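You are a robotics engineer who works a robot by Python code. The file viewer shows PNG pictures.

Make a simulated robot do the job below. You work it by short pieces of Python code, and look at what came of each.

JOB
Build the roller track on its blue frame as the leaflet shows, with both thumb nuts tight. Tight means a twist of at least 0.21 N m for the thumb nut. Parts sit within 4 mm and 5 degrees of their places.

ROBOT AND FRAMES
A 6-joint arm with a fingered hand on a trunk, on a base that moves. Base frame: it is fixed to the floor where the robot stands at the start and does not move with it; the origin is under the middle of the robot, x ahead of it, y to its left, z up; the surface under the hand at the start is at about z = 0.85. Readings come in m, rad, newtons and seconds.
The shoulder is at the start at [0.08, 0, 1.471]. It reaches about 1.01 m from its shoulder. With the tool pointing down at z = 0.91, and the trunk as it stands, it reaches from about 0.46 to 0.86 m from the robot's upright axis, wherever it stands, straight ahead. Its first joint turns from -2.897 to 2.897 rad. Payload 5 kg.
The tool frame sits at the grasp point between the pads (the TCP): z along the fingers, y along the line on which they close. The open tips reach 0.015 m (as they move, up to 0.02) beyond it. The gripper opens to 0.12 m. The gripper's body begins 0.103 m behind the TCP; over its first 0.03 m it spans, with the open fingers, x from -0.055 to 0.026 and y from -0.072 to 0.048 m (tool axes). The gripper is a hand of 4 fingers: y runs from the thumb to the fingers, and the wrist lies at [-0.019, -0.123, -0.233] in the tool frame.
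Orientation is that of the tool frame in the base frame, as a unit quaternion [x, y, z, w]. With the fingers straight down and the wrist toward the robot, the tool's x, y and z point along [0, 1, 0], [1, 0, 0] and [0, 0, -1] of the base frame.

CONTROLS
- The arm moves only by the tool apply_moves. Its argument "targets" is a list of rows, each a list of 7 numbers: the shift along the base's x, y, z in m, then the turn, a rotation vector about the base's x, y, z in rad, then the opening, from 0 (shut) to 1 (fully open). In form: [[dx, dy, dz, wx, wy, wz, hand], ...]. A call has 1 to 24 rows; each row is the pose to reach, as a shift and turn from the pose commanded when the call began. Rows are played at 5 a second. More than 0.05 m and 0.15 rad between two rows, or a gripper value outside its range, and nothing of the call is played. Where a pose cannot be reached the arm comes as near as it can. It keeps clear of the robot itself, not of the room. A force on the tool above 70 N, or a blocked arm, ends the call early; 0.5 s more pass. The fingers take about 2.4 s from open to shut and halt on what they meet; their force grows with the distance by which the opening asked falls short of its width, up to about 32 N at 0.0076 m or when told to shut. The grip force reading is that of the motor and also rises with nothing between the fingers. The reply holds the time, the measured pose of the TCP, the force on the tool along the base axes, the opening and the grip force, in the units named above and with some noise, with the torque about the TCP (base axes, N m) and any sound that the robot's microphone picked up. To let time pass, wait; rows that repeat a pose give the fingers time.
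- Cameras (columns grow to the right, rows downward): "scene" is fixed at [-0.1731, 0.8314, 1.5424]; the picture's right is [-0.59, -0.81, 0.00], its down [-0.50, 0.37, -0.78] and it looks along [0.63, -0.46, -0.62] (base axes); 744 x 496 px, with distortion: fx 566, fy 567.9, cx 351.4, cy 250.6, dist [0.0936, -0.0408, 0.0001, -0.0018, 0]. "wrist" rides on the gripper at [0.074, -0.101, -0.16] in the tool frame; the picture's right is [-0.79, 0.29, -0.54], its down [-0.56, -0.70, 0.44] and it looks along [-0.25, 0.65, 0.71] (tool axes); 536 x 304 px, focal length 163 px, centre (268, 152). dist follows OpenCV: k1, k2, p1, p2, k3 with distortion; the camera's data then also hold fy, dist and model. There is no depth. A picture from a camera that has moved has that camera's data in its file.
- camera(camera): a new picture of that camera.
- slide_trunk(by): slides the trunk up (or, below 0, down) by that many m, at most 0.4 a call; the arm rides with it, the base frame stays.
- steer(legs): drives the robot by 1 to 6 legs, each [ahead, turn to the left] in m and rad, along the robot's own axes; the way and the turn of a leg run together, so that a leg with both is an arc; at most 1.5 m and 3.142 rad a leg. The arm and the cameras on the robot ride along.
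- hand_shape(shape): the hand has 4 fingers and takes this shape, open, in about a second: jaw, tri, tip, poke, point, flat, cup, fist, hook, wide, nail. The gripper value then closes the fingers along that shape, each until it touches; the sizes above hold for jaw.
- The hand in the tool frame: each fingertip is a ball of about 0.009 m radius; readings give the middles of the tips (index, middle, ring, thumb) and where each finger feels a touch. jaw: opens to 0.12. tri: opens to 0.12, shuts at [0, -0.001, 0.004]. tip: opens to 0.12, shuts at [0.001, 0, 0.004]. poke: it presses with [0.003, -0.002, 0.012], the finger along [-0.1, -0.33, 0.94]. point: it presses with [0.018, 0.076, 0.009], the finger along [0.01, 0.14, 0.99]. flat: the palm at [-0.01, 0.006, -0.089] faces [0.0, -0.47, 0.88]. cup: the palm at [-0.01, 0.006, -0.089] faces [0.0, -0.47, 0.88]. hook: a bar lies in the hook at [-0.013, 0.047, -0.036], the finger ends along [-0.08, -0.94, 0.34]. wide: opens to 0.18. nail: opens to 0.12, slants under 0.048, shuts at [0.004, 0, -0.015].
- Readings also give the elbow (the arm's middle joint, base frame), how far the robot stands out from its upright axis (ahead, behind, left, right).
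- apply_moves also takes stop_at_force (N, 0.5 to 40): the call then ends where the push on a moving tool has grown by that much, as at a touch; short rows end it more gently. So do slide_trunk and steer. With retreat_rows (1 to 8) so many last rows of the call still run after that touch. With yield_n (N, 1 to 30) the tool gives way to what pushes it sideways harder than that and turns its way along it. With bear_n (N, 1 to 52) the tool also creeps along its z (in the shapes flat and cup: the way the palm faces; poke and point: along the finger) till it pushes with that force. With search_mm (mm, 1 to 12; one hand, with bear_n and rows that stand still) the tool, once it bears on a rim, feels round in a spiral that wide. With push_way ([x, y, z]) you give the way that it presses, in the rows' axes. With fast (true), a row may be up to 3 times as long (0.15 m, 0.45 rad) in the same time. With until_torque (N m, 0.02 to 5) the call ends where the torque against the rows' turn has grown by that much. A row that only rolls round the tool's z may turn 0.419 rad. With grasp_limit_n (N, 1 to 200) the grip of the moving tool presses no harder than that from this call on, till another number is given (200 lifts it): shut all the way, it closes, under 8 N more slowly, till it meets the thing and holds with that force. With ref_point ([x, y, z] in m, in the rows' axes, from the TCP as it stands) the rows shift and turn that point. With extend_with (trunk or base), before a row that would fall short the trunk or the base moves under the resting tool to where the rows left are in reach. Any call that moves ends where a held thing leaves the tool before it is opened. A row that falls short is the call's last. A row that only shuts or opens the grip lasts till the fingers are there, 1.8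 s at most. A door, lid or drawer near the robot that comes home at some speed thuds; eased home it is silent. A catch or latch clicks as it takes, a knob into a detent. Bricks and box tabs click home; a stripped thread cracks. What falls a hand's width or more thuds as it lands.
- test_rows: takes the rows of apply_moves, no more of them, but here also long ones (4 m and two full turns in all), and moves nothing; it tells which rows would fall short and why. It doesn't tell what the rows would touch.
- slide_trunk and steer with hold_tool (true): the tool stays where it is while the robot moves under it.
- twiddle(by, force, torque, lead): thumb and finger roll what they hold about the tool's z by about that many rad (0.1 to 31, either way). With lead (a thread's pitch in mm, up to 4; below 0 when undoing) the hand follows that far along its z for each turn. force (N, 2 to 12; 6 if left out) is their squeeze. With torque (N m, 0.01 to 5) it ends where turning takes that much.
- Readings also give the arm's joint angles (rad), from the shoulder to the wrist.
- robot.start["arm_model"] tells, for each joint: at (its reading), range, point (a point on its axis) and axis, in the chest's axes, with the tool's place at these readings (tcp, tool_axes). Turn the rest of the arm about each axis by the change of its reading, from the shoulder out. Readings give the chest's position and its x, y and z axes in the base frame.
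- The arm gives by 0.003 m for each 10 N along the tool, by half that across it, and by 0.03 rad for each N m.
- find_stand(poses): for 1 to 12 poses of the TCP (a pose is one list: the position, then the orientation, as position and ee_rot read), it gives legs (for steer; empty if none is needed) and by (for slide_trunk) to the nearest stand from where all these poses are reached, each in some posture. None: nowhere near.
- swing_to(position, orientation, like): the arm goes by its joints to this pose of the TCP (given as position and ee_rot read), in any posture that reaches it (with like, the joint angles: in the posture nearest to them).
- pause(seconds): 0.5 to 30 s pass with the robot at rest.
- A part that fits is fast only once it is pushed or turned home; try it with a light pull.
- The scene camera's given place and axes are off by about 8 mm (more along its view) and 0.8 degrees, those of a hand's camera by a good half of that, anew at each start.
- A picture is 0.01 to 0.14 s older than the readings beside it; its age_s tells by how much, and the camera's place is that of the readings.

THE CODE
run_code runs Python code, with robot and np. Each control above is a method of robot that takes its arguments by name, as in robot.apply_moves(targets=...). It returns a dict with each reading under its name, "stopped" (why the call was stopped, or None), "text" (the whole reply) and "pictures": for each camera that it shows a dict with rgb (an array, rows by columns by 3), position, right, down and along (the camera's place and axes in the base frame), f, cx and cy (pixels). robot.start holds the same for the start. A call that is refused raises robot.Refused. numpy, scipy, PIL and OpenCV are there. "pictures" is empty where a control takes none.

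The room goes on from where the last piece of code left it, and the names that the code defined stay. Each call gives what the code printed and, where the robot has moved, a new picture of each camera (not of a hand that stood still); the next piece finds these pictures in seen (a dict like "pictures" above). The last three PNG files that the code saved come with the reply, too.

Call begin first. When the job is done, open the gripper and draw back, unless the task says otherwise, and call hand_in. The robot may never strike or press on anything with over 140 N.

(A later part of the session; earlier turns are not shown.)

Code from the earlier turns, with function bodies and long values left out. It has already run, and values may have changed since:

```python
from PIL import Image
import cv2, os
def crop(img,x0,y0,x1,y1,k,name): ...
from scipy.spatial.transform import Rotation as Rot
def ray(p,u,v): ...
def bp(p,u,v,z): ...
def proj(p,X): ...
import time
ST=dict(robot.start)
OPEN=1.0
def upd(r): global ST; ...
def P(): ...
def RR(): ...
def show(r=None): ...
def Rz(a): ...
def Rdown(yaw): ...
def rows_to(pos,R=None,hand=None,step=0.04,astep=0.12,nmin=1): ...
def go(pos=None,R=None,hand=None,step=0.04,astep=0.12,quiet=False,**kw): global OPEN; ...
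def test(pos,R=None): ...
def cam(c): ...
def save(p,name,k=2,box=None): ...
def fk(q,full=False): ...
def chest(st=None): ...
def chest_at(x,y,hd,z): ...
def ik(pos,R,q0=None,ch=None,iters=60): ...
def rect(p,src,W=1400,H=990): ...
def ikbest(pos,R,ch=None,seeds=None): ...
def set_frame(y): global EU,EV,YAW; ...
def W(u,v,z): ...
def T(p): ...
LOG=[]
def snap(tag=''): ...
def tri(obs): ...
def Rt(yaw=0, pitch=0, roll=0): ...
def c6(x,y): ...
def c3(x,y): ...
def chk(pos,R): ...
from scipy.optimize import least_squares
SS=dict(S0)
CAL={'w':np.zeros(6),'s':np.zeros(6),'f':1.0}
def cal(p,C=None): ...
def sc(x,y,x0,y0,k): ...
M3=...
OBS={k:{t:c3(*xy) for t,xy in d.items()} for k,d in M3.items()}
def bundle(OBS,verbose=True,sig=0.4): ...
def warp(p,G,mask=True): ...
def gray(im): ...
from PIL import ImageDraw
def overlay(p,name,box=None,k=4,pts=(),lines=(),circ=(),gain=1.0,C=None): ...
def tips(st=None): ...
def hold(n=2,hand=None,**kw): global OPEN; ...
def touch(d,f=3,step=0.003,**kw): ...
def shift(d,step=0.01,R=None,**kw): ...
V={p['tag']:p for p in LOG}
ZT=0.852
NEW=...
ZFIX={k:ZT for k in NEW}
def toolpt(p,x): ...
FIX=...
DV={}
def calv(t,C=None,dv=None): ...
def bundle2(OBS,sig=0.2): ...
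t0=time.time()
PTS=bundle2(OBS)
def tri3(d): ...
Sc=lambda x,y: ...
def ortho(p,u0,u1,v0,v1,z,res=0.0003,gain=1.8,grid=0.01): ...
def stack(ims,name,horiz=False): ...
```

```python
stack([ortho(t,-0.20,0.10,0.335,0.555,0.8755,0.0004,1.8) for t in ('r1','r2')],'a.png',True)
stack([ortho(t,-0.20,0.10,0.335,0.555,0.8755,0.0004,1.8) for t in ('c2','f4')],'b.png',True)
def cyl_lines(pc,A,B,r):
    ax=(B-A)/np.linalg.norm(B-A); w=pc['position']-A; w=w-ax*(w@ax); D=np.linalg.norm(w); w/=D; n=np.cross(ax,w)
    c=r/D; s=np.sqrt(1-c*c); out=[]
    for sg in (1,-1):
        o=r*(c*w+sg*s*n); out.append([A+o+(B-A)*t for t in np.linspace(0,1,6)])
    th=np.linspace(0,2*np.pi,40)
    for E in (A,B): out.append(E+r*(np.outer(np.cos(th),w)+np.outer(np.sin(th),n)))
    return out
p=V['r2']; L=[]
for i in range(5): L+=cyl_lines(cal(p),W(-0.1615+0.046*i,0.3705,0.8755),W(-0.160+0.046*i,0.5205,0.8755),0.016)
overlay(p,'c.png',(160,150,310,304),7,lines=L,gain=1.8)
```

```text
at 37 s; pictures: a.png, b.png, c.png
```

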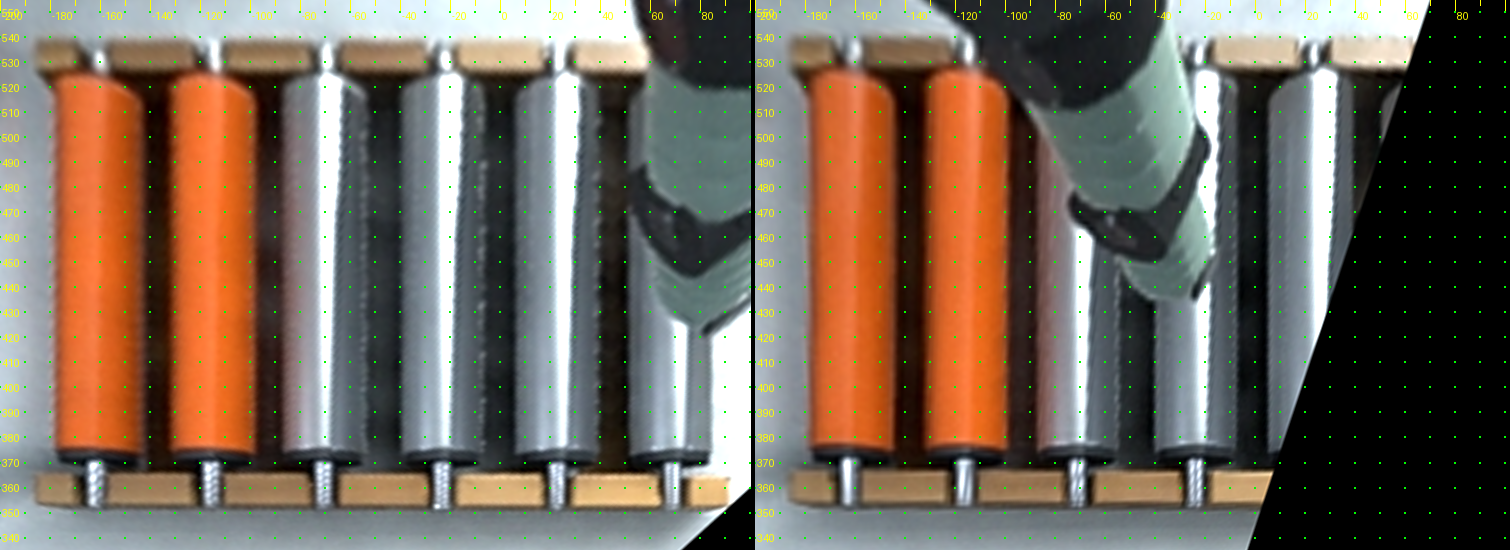

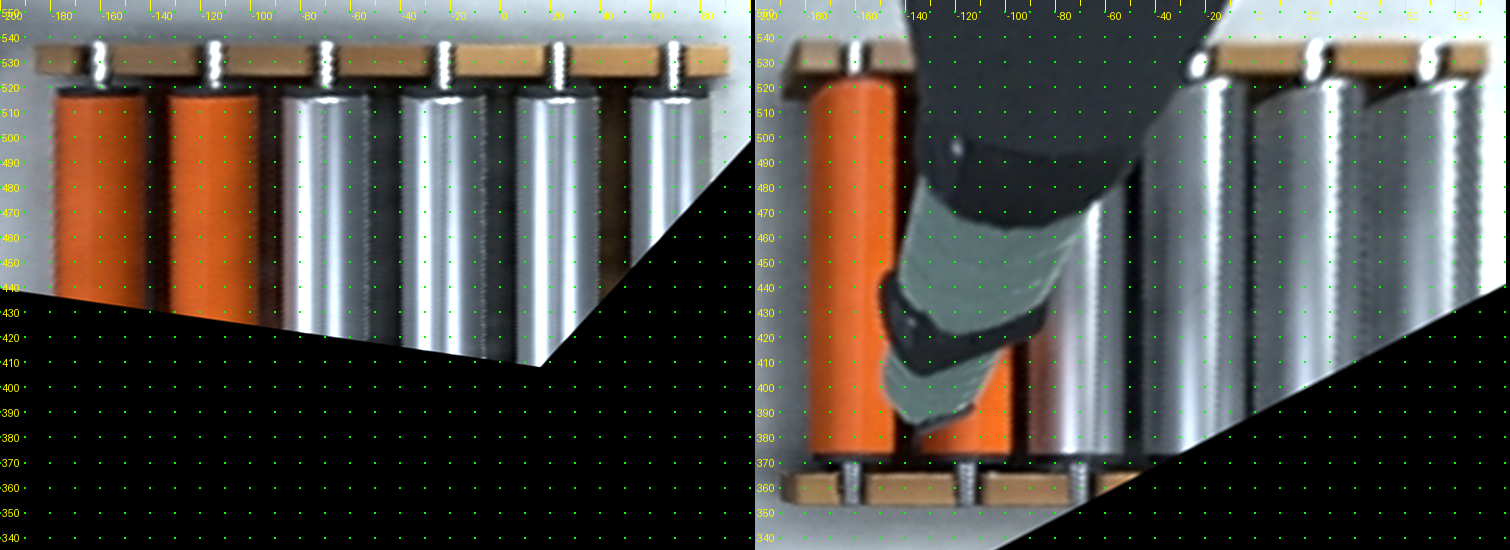

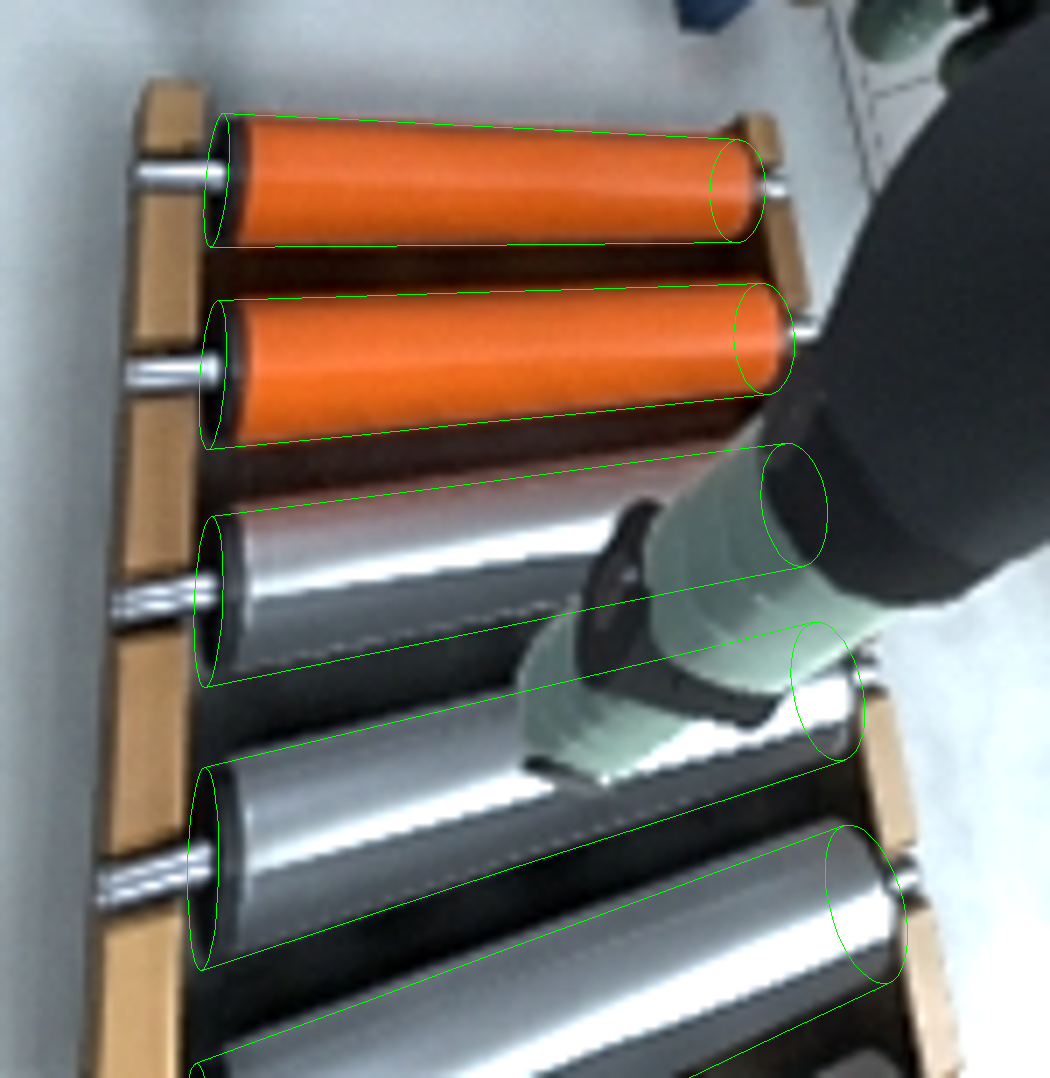

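```python
UC,VC,ZR=-0.4017,0.446,0.897
SLOT=[UC-0.120+0.048*i for i in range(6)]
RACK=[-0.1607+0.046*i for i in range(6)]
for u in (RACK[0],RACK[3],RACK[5],SLOT[0],SLOT[5]):
    for z in (0.88,0.97):
        print(round(u,3),z,chk(W(u,0.446,z),Rt(90,-20)),chk(W(u,0.446,z),Rt(90,0)))
go(W(-0.40,0.44,0.98),Rt(90,-20))
r=upd(robot.hand_shape(shape='tri')); print(r['fingertips'])
for h in (0.4,0.33,0.27):
    r=hold(1,h); r=hold(2); print(h,r['width'],r['fingertips'])
test(W(RACK[5],0.446,0.96),Rt(90,-20))
test(W(RACK[5],0.446,0.88),Rt(90,-20))
test(W(RACK[0],0.446,0.88),Rt(90,-20))
s=cam('scene'); overlay(s,'b.png',(280,230,440,370),7,circ=[(x,0.009) for x in tips()],gain=1.6)
```

```text
-0.161 0.88 (np.float64(0.46), array([-0.0041,  0.1456,  1.1527]), array([-0.1249,  0.4655,  1.141 ])) (np.float64(0.52), array([0.0139, 0.1293, 1.1494]), array([-0.0378,  0.4655,  1.113 ]))
-0.161 0.97 (np.float64(0.21), array([-0.0071,  0.1536,  1.1544]), array([-0.1249,  0.4655,  1.231 ])) (np.float64(0.31), array([0.0136, 0.1315, 1.1497]), array([-0.0378,  0.4655,  1.203 ]))
-0.023 0.88 (np.float64(0.36), array([0.021 , 0.1236, 1.1487]), array([0.0131, 0.4655, 1.141 ])) (np.float64(0.31), array([0.0333, 0.132 , 1.1499]), array([0.1002, 0.4655, 1.113 ]))
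-0.023 0.97 (np.float64(0.11), array([0.0208, 0.1332, 1.1499]), array([0.0131, 0.4655, 1.231 ])) (np.float64(0.1), array([0.0337, 0.1341, 1.1502]), array([0.1002, 0.4655, 1.203 ]))
0.069 0.88 (np.float64(0.29), array([0.0338, 0.131 , 1.1498]), array([0.1051, 0.4655, 1.141 ])) (np.float64(0.2), array([0.0563, 0.1544, 1.1549]), array([0.1922, 0.4655, 1.113 ]))
0.069 0.97 (np.float64(0.04), array([0.0358, 0.1401, 1.1512]), array([0.1051, 0.4655, 1.231 ])) (np.float64(-0.01), array([0.0566, 0.1551, 1.1551]), array([0.1922, 0.4655, 1.203 ]))
-0.522 0.88 None (np.float64(0.71), array([-0.1639,  0.2482,  1.2339]), array([-0.3988,  0.4655,  1.113 ]))
-0.522 0.97 (np.float64(0.7), array([-0.217 ,  0.2594,  1.2784]), array([-0.4859,  0.4654,  1.231 ])) (np.float64(0.83), array([-0.1479,  0.2334,  1.2179]), array([-0.3988,  0.4655,  1.203 ]))
-0.282 0.88 (np.float64(0.57), array([-0.0525,  0.1845,  1.1677]), array([-0.2459,  0.4655,  1.141 ])) (np.float64(0.7), array([-0.0158,  0.1577,  1.1559]), array([-0.1588,  0.4655,  1.113 ]))
-0.282 0.97 (np.float64(0.32), array([-0.0551,  0.1883,  1.1693]), array([-0.2459,  0.4655,  1.231 ])) (np.float64(0.48), array([-0.016 ,  0.1582,  1.156 ]), array([-0.1588,  0.4654,  1.203 ]))
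t 38.2 pos [0.3063, 0.5109, 0.9786] q [-0.144, 0.974, -0.173, 0.026] F [-0.5, 0.4, 0.1] M [0.01, 0.01, 0.01] w 0.0068 g 0.1 stop None
[[0.0098, 0.0666, 0.0037], [-0.012, 0.0606, 0.0052], [-0.0331, -0.0084, -0.0652], [0.0, -0.0685, 0.0029]]
0.4 0.0459 [[0.0108, 0.033, 0.0054], [-0.0106, 0.0328, 0.0045], [-0.0334, -0.0082, -0.0662], [-0.0004, -0.0337, 0.0037]]
0.33 0.039 [[0.0111, 0.0293, 0.0054], [-0.0115, 0.0281, 0.0046], [-0.0331, -0.0081, -0.065], [-0.0004, -0.0295, 0.0032]]
0.27 0.0316 [[0.0113, 0.0252, 0.0047], [-0.0103, 0.025, 0.0054], [-0.0331, -0.0081, -0.065], [0.0003, -0.0263, 0.003]]
every row is in reach
fingertips at the last pose, as now bent (base frame): [[0.432, 0.078, 0.948], [0.453, 0.084, 0.948], [0.476, 0.084, 1.025], [0.456, 0.036, 0.967]]
every row is in reach
fingertips at the last pose, as now bent (base frame): [[0.432, 0.078, 0.868], [0.453, 0.084, 0.868], [0.476, 0.084, 0.945], [0.456, 0.036, 0.887]]
every row is in reach
fingertips at the last pose, as now bent (base frame): [[0.366, 0.298, 0.868], [0.387, 0.305, 0.868], [0.41, 0.304, 0.945], [0.39, 0.256, 0.887]]
at 45 s; pictures: scene, wrist, b.png
```

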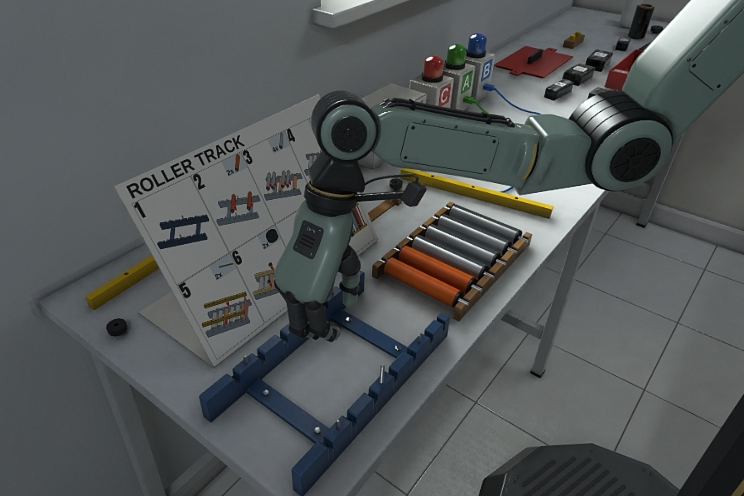

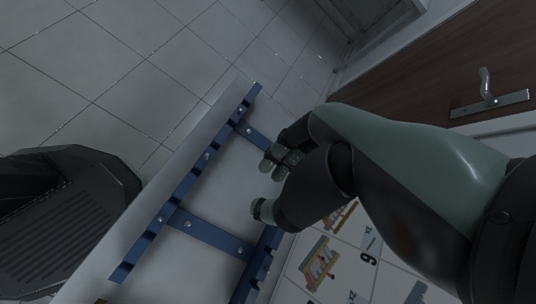

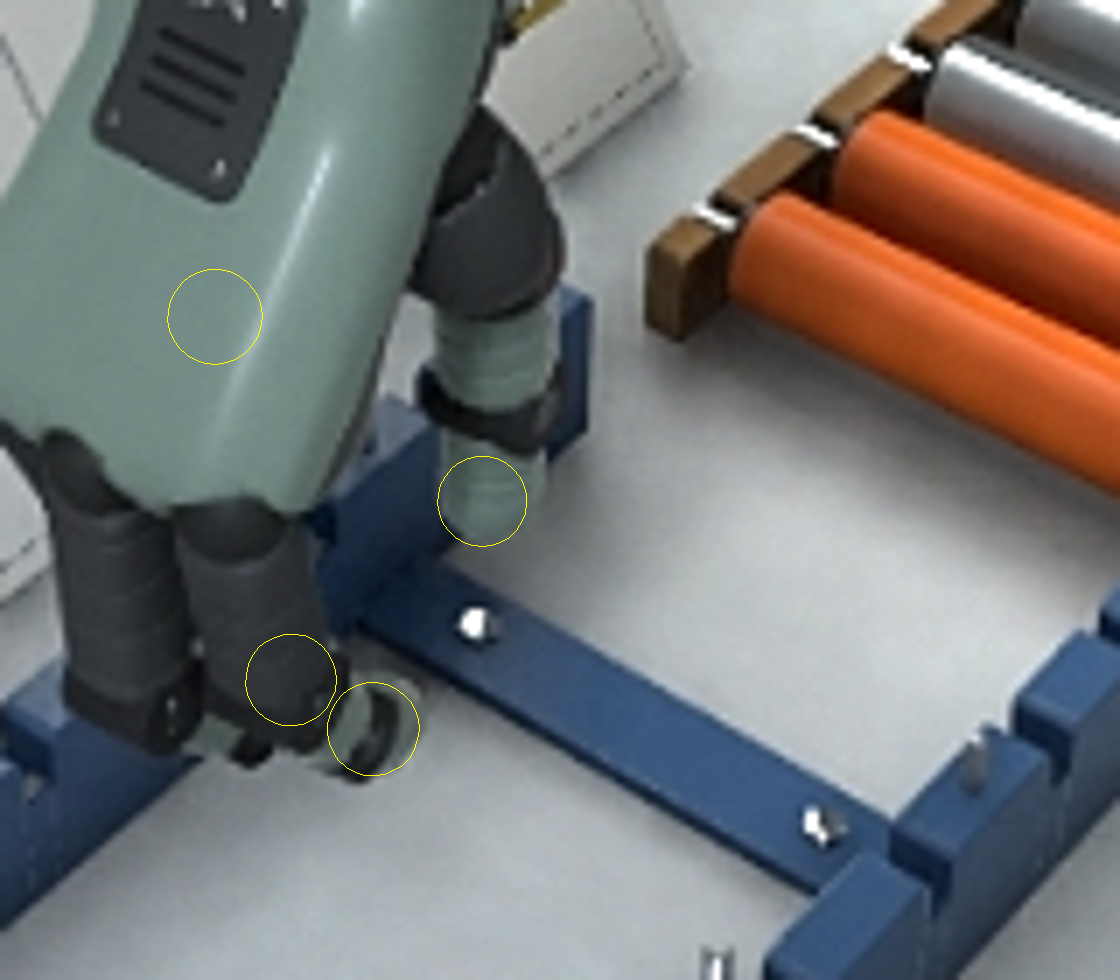

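```python
def fine(pos,R,tol=0.0004,n=3,**kw):
    for i in range(n):
        hold(1)
        e=np.array(pos)-P(); w=(R*RR().inv()).as_rotvec()
        if np.linalg.norm(e)<tol and np.linalg.norm(w)<0.004: break
        upd(robot.apply_moves(targets=[[float(x) for x in list(e)+list(w)+[OPEN]]]*2,**kw))
    return np.array(pos)-P()
def info():
    r=ST; print('T',T(P()),'F',T(np.array(r.get('mean force',r['contact_force']))),'M',T(np.array(r['moment'])),'w',r['width'],'g',r['grip_force'],'touch',r.get('touch'),'stop',r['stopped'], {k:v for k,v in r.items() if 'sound' in k or 'hear' in k or 'micro' in k})
def roller_pose(u,v,z,yaw,pitch,off):
    R=Rt(yaw,pitch); return W(u,v,z)-R.apply(off),R
OFF=np.array([0,-0.0015,0.008])
pos,R=roller_pose(RACK[0],0.4455,0.8755,89.5,-20,OFF)
go(pos+[0,0,0.09],R,hand=0.31)
go(pos+[0,0,0.03],R,step=0.02); print(fine(pos+[0,0,0.03],R)); info()
p=snap('pre0'); s=cam('scene')
overlay(p,'a.png',(170,100,370,290),5,circ=[(x,0.009) for x in tips()],gain=1.6)
overlay(s,'b.png',(360,200,500,330),8,circ=[(x,0.009) for x in tips()],gain=1.3)
```

```text
t 46.5 pos [0.38, 0.2845, 0.9721] q [-0.14, 0.975, -0.172, 0.026] F [-1.1, 0.1, -0.7] M [0.01, -0.01, 0.02] w 0.0362 g 0.1 stop None
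t 47.6 pos [0.3812, 0.2861, 0.9146] q [-0.134, 0.975, -0.174, 0.023] F [0.1, -0.2, 0.4] M [0.0, 0.02, 0.0] w 0.0362 g 0.0 stop None
[ 0.0007  0.0003 -0.0006]
T [-0.1648  0.4448  0.9131] F [-0.3345 -0.422   0.8   ] M [-0.0057 -0.0192 -0.04  ] w 0.0362 g 0.1 touch None stop None {}
at 50 s; pictures: scene, wrist, a.png, b.png
```

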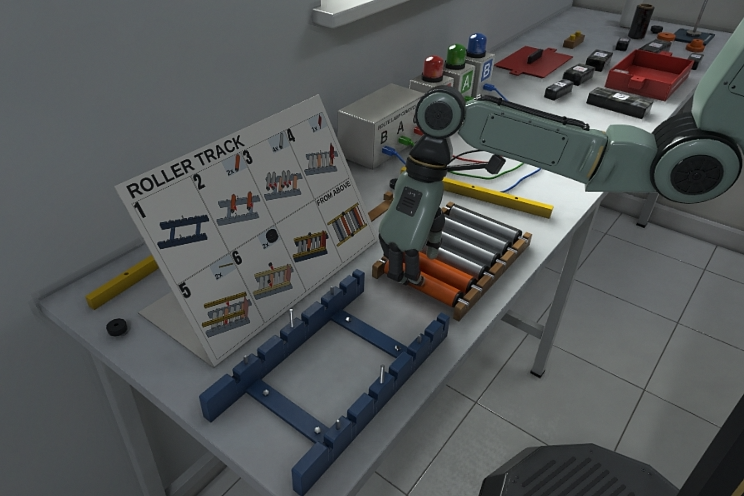

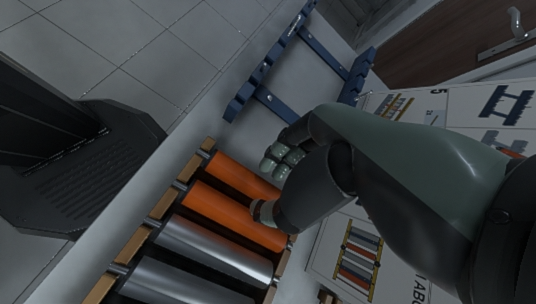

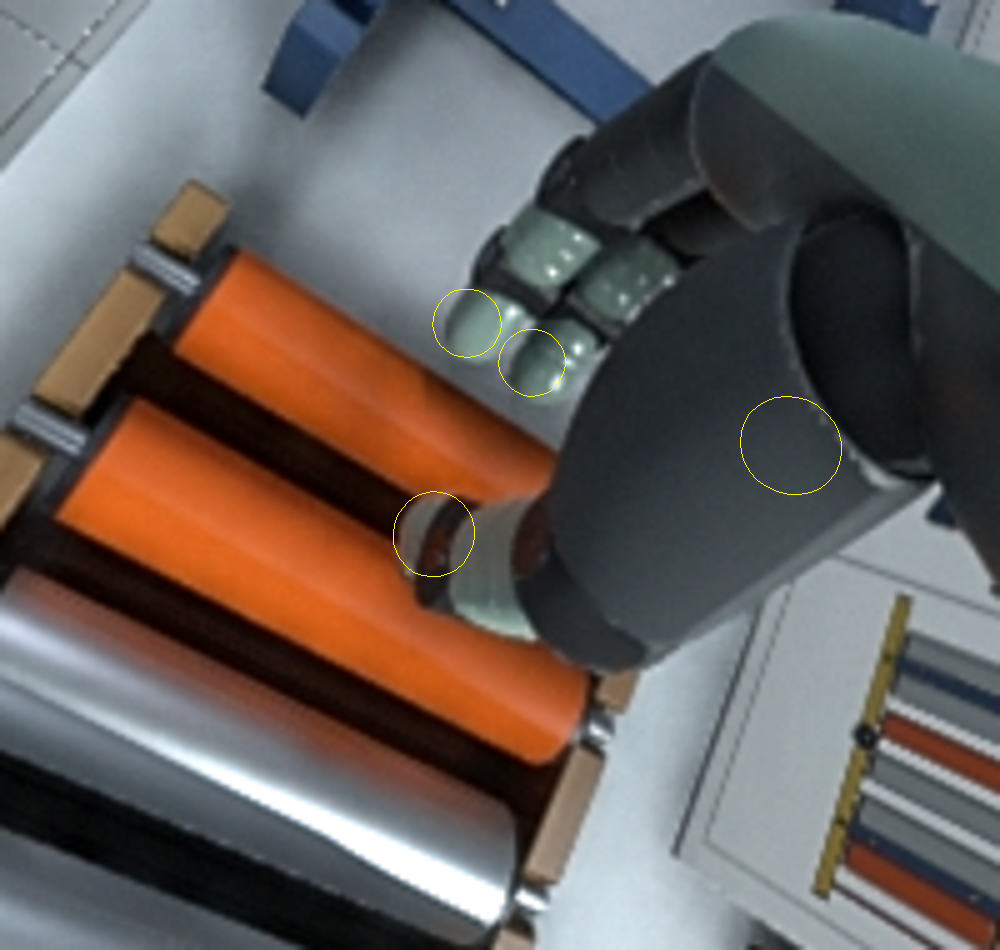

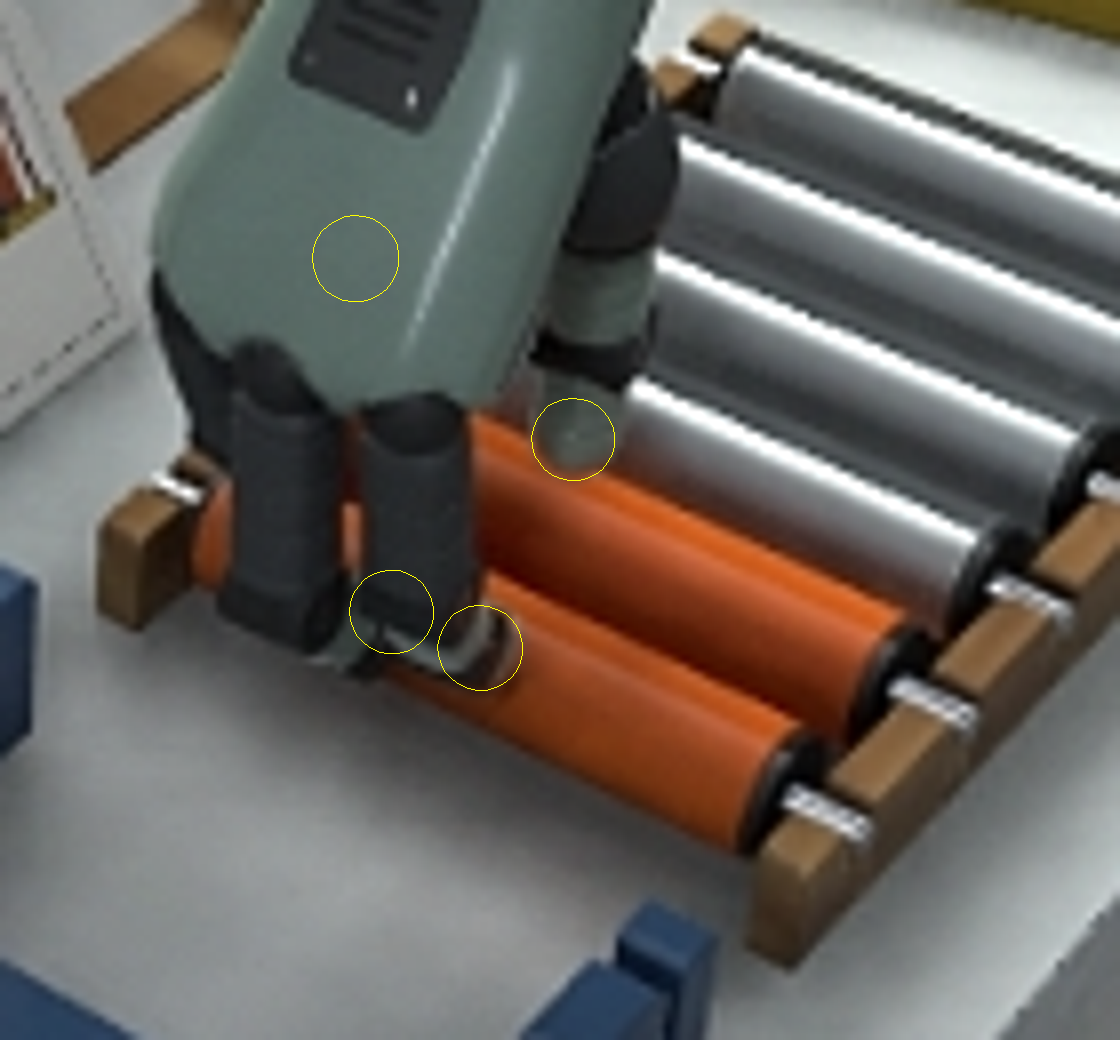

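```python
r=touch(pos-P(),3,0.003); info(); print(pos-P())
print(T(tips()))
r=hold(1,0.0,grasp_limit_n=12); r=hold(4); print(r['text']); print(T(tips()))
p=snap('g0'); s=cam('scene')
overlay(p,'a.png',(170,100,370,290),5,circ=[(x,0.009) for x in tips()],gain=1.6)
overlay(s,'b.png',(360,200,500,330),8,circ=[(x,0.009) for x in tips()],gain=1.3)
```

```text
T [-0.1644  0.4457  0.8841] F [-1.878   0.3511  1.6   ] M [-0.02   -0.0671  0.01  ] w 0.0355 g 0.2 touch [None, None, None, [0.0054, -0.0317, 0.0154]] stop stopped in row 11: the force on the tool changed by as much as was asked; the commanded pose now lies on the row's line, as far along as the tool got {}
[-0.0002  0.0004 -0.0016]
[[-0.1875  0.4347  0.8705]
 [-0.1887  0.4565  0.8696]
 [-0.1793  0.4788  0.9479]
 [-0.1362  0.4455  0.8903]]
clock: 56.0
position: [0.3816, 0.2851, 0.8838]
ee_rot: [-0.139, 0.975, -0.173, 0.023]
contact_force: [-1.1, 4.7, 0.5]
mean force: [-1.04, 3.58, -0.09]
moment: [0.03, 0.03, 0.0]
width: 0.0255
grip_force: 11.5
shape: tri
fingertips: [[0.0101, 0.0217, 0.005], [-0.0127, 0.0231, 0.0054], [-0.0325, -0.0057, -0.0766], [0.0001, -0.0207, 0.0025]]
touch: [[0.0102, 0.0158, 0.0072], [-0.0117, 0.0166, 0.0064], -, [-0.0009, -0.0129, 0.0048]]
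joint angles: [-0.661, 0.091, 0.0, 1.567, 0.272, -1.548, -1.183]
elbow: [0.1408, 0.0467, 1.151]
joints allow a turn about the tool's z of: [3.665, -2.094]
trunk travel left (down, up): [-0.834, 0.006]
robot x, y, heading: [-0.0024, 0.0012, -0.001]
stands out: [0.467, 0.296, 0.374, 0.338]
chest position: [-0.0006, 0.0014, 1.5551]
chest axes: [[1.0, 0.0, 0.0001], [0.0, 1.0, -0.0005], [-0.0001, 0.0005, 1.0]]
[[-0.1829  0.4371  0.8717]
 [-0.1839  0.4599  0.8708]
 [-0.1849  0.48    0.9576]
 [-0.1439  0.4469  0.8886]]
at 56 s; pictures: scene, wrist, a.png, b.png
```

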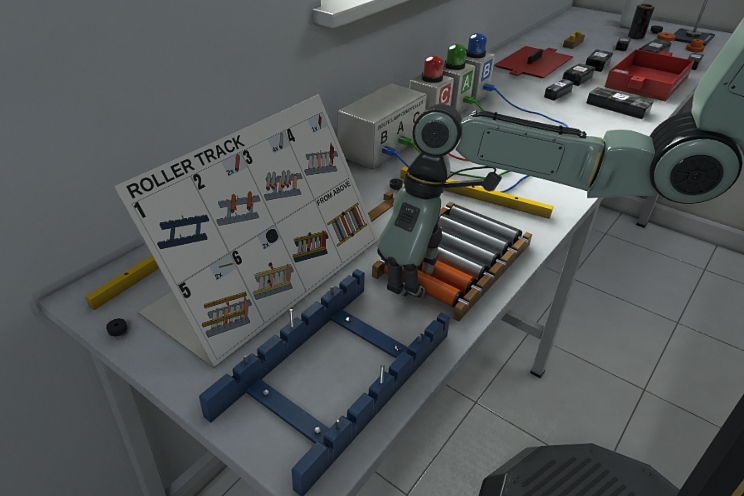

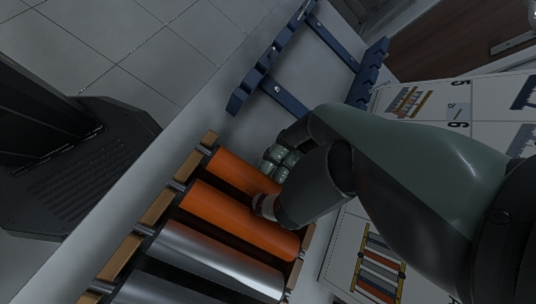

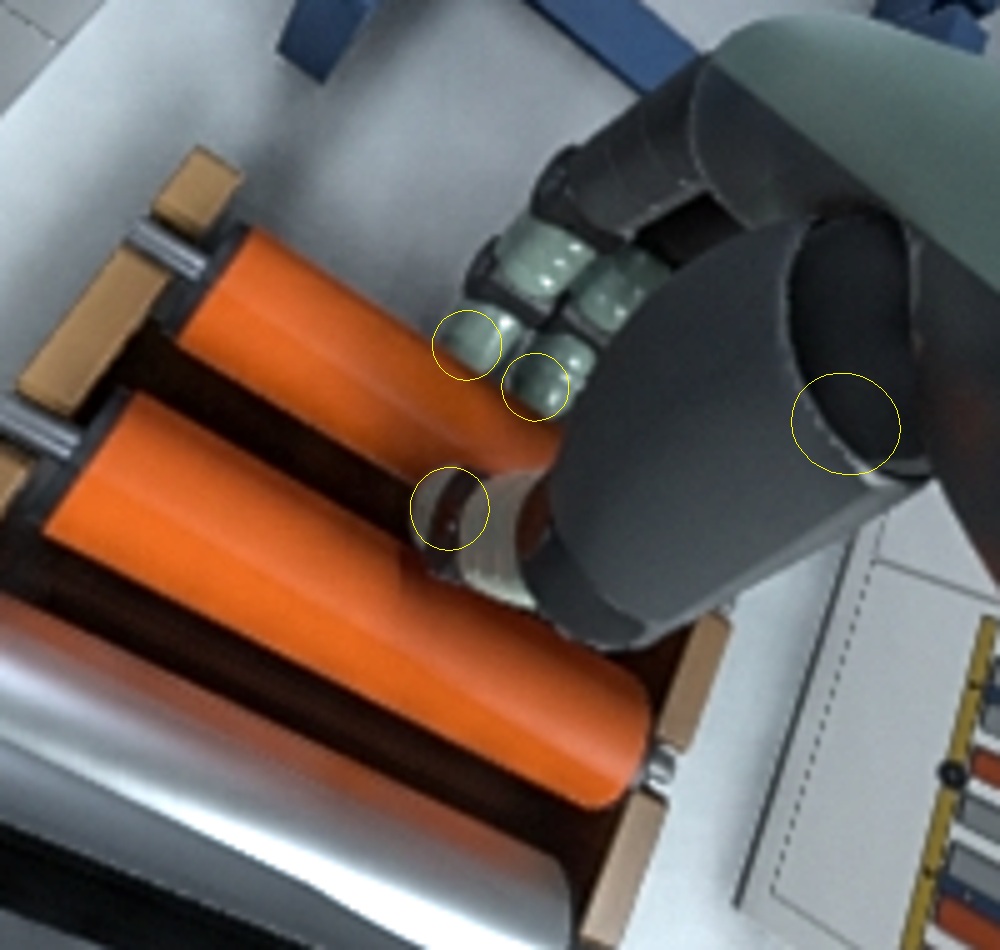

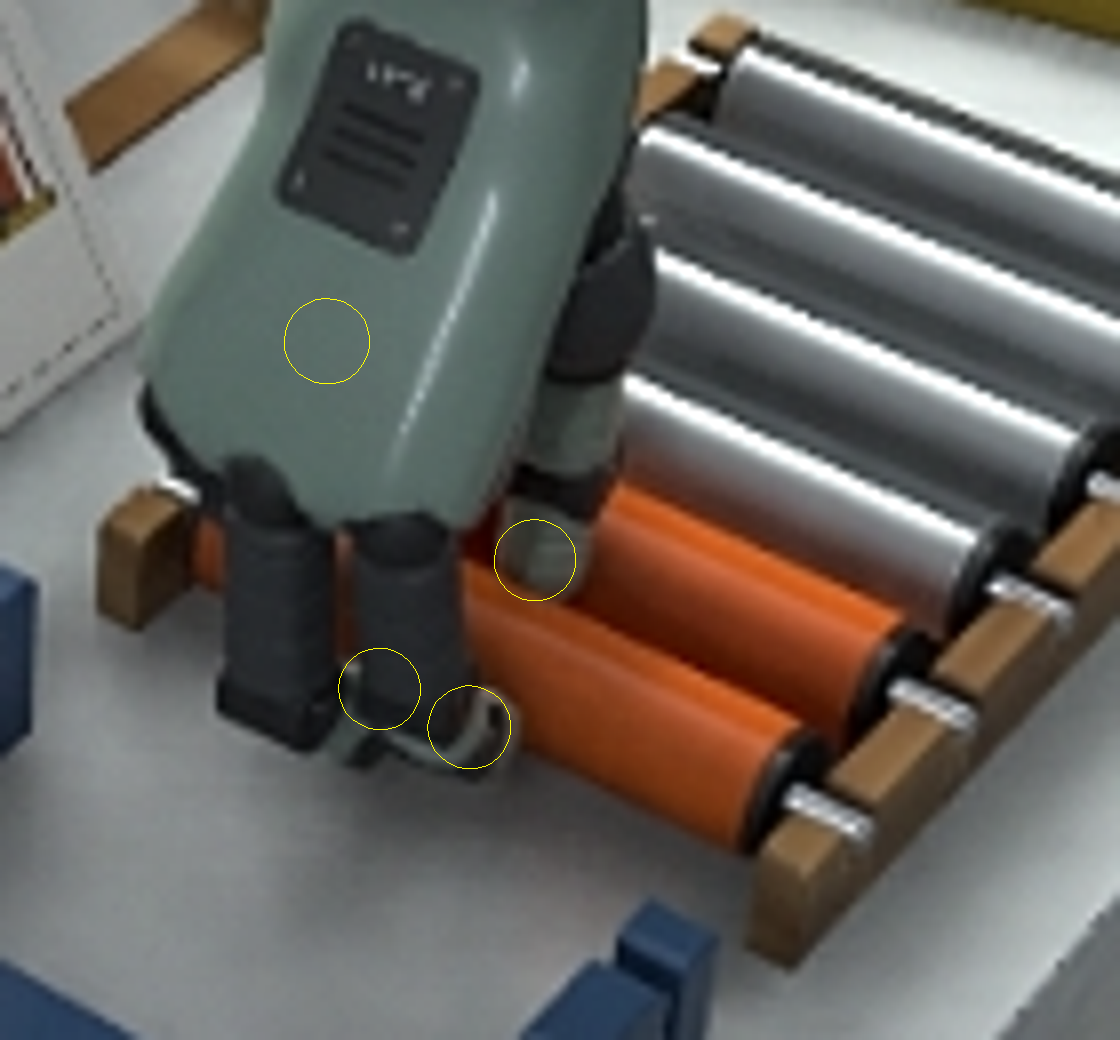

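```python
shift([0,0,0.012],step=0.003); info()
shift([0,0,0.05],step=0.01); hold(3); info(); print(ST['fingertips'])
def roller_lines(pc,c,ax):
    return cyl_lines(pc,c-0.075*ax,c+0.075*ax,0.016)+cyl_lines(pc,c-0.0925*ax,c+0.0925*ax,0.003)
p=snap('l0'); s=cam('scene')
c=P()+RR().apply([0,0,0.009]); ax=RR().apply([1,0,0])
overlay(p,'a.png',(170,100,370,290),5,lines=roller_lines(cal(p),c,ax),gain=1.6)
overlay(s,'b.png',(360,180,500,310),8,lines=roller_lines(cal(s),c,ax),gain=1.3)
```

```text
t 57.3 pos [0.3822, 0.2832, 0.8945] q [-0.138, 0.975, -0.175, 0.025] F [-0.2, 0.1, -2.0] M [0.03, 0.01, 0.0] w 0.0247 g 12.2 stop None
T [-0.1622  0.4472  0.8945] F [-0.153  -0.1631 -2.    ] M [-0.001   0.0316  0.    ] w 0.0247 g 12.2 touch [[0.0108, 0.0154, 0.007], [-0.0118, 0.0157, 0.0081], None, [0.0001, -0.0144, 0.0059]] stop None {}
t 58.9 pos [0.3798, 0.2849, 0.945] q [-0.138, 0.975, -0.173, 0.026] F [0.6, -0.2, -2.1] M [-0.01, 0.01, 0.0] w 0.0247 g 12.1 stop None
T [-0.1645  0.4454  0.9447] F [-0.2944  0.2025 -1.86  ] M [-0.0287  0.0086  0.    ] w 0.0247 g 11.8 touch [[0.0112, 0.0153, 0.0067], [-0.0126, 0.0157, 0.007], None, [0.0002, -0.0139, 0.0059]] stop None {}
[[0.0101, 0.0217, 0.005], [-0.0119, 0.0219, 0.0052], [-0.0325, -0.0057, -0.0766], [0.0001, -0.0207, 0.0025]]
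at 60 s; pictures: scene, wrist, a.png, b.png
```

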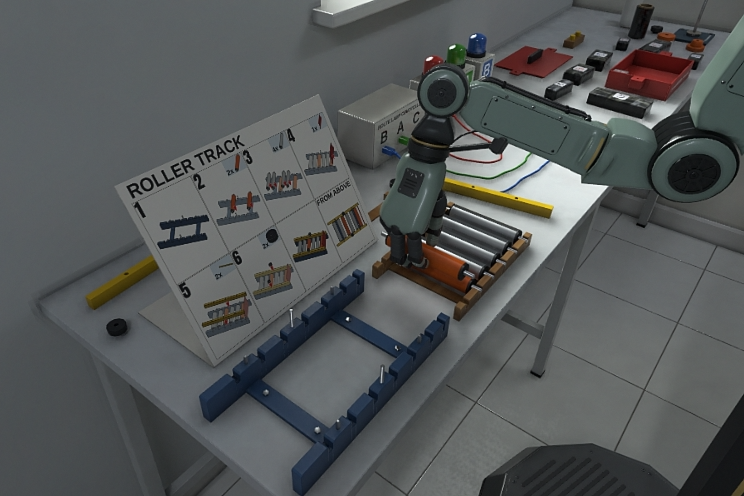

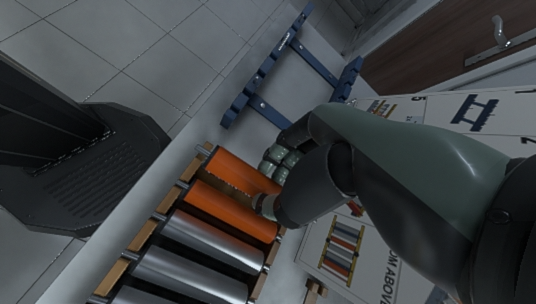

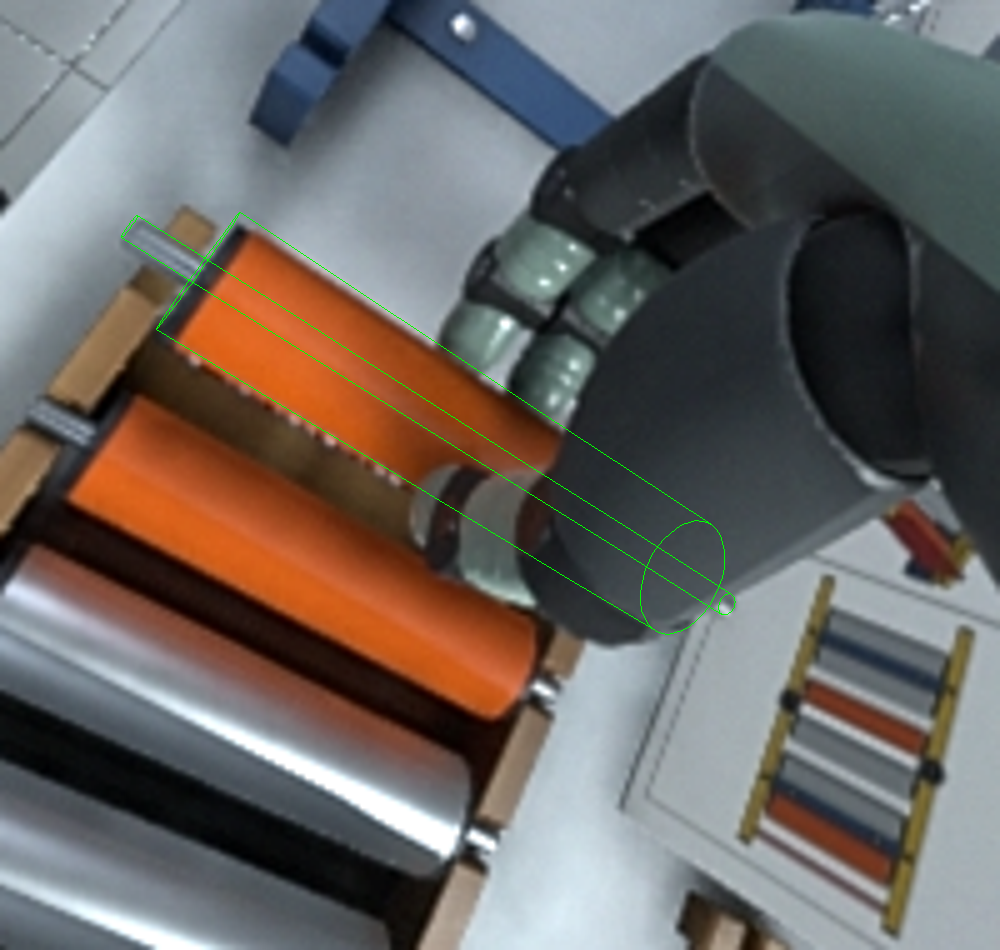

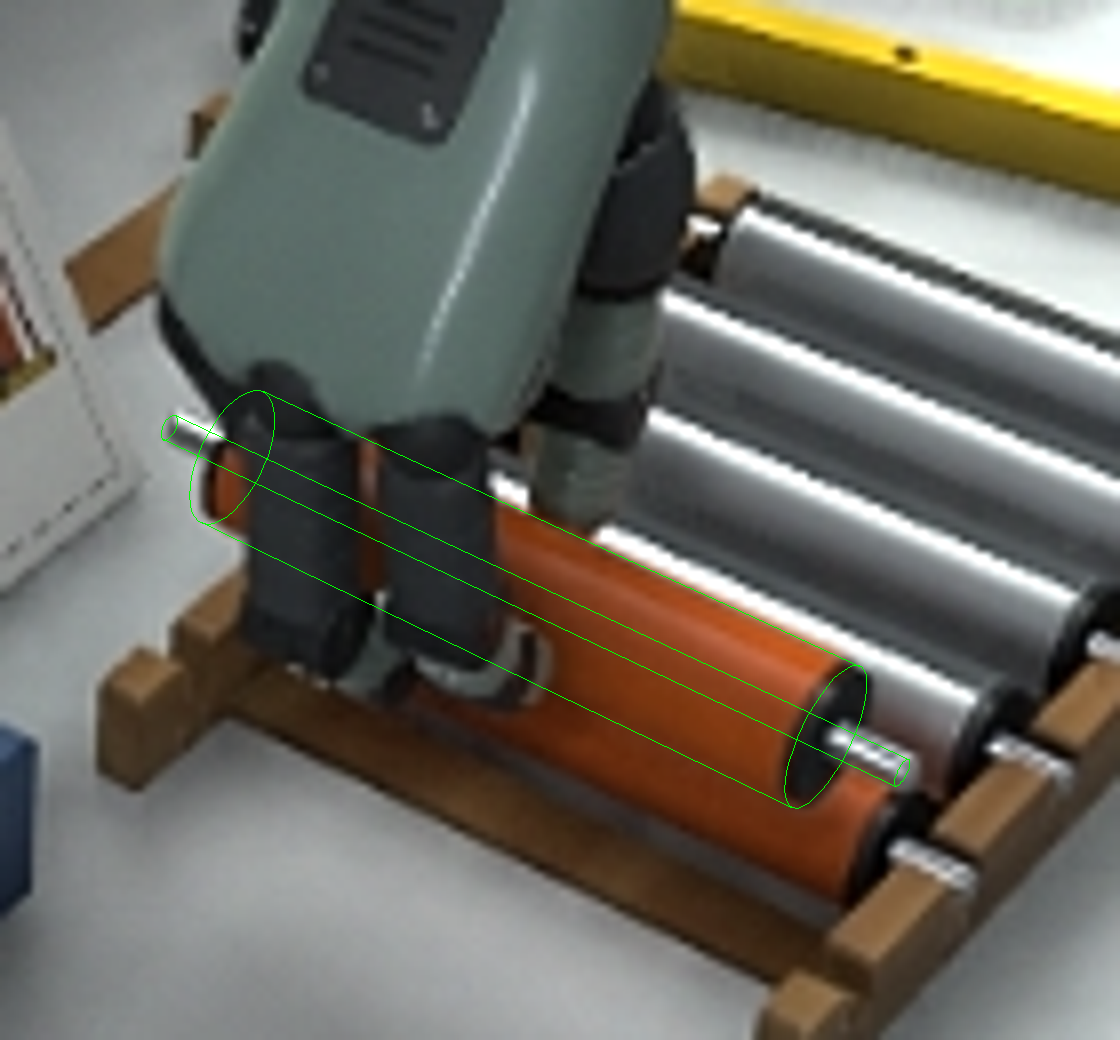

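```python
HOFF=np.array([0,0,0.009])
def frame_lines():
    L=[]
    for va in (0.352,0.368,0.524,0.540):
        pts=[(-0.5757,ZR)]
        for s in SLOT: pts+=[(s-0.0045,ZR),(s-0.0045,ZR-0.009),(s+0.0045,ZR-0.009),(s+0.0045,ZR)]
        pts+=[(-0.2485,ZR),(-0.2485,ZR-0.016),(-0.2415,ZR-0.016),(-0.2415,ZR),(-0.2277,ZR)]
        L.append([W(u,va,z) for u,z in pts])
    return L
def boxaround(p,X,w,h):
    u,v=proj(cal(p),X)[0]; H,Wd=p['rgb'].shape[:2]
    x0=int(np.clip(u-w/2,0,Wd-w)); y0=int(np.clip(v-h/2,0,H-h)); return (x0,y0,x0+w,y0+h)
def look_roller(tag,fr=False):
    p=snap(tag); s=cam('scene')
    c=P()+RR().apply(HOFF); ax=RR().apply([1,0,0])
    overlay(p,'a.png',(160,100,360,280),5,lines=roller_lines(cal(p),c,ax)[3:]+(frame_lines() if fr else []),gain=1.8)
    overlay(s,'b.png',boxaround(s,c,170,130),7,lines=roller_lines(cal(s),c,ax)[4:]+(frame_lines() if fr else []),gain=1.6)
    print('roller',T(c),T(ax))
shift([0,0,0.03],step=0.015)
pos,R=roller_pose(SLOT[2],VC,0.968,90,-10,HOFF)
go(pos,R,step=0.025,astep=0.05)
pos,R=roller_pose(SLOT[2],VC,0.906,90,-10,HOFF)
go(pos,R,step=0.012); fine(pos,R); info()
look_roller('p2',True)
```

```text
t 60.6 pos [0.3814, 0.2849, 0.9749] q [-0.139, 0.975, -0.174, 0.025] F [-0.4, 0.1, -1.5] M [0.04, 0.0, -0.03] w 0.0246 g 12.2 stop None
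t 63.3 pos [0.3046, 0.5397, 0.979] q [-0.141, 0.986, -0.087, 0.011] F [-0.1, 0.4, -2.7] M [0.01, 0.01, -0.03] w 0.0251 g 11.8 stop None
t 65.0 pos [0.3056, 0.5328, 0.9114] q [-0.145, 0.986, -0.083, 0.012] F [0.3, 0.3, -1.8] M [0.0, 0.04, 0.0] w 0.0251 g 4.8 stop None
T [-0.428   0.445   0.9159] F [-1.091  -0.5095  3.2   ] M [-0.0135  0.0249  0.01  ] w 0.0156 g 5.1 touch [[0.0111, 0.0095, 0.0097], [-0.006, 0.012, 0.0145], None, [0.0028, -0.0081, 0.0098]] stop None {}
roller [-0.4265  0.445   0.907 ] [ 0.0005 -1.     -0.0017]
at 69 s; pictures: scene, wrist, a.png, b.png
```

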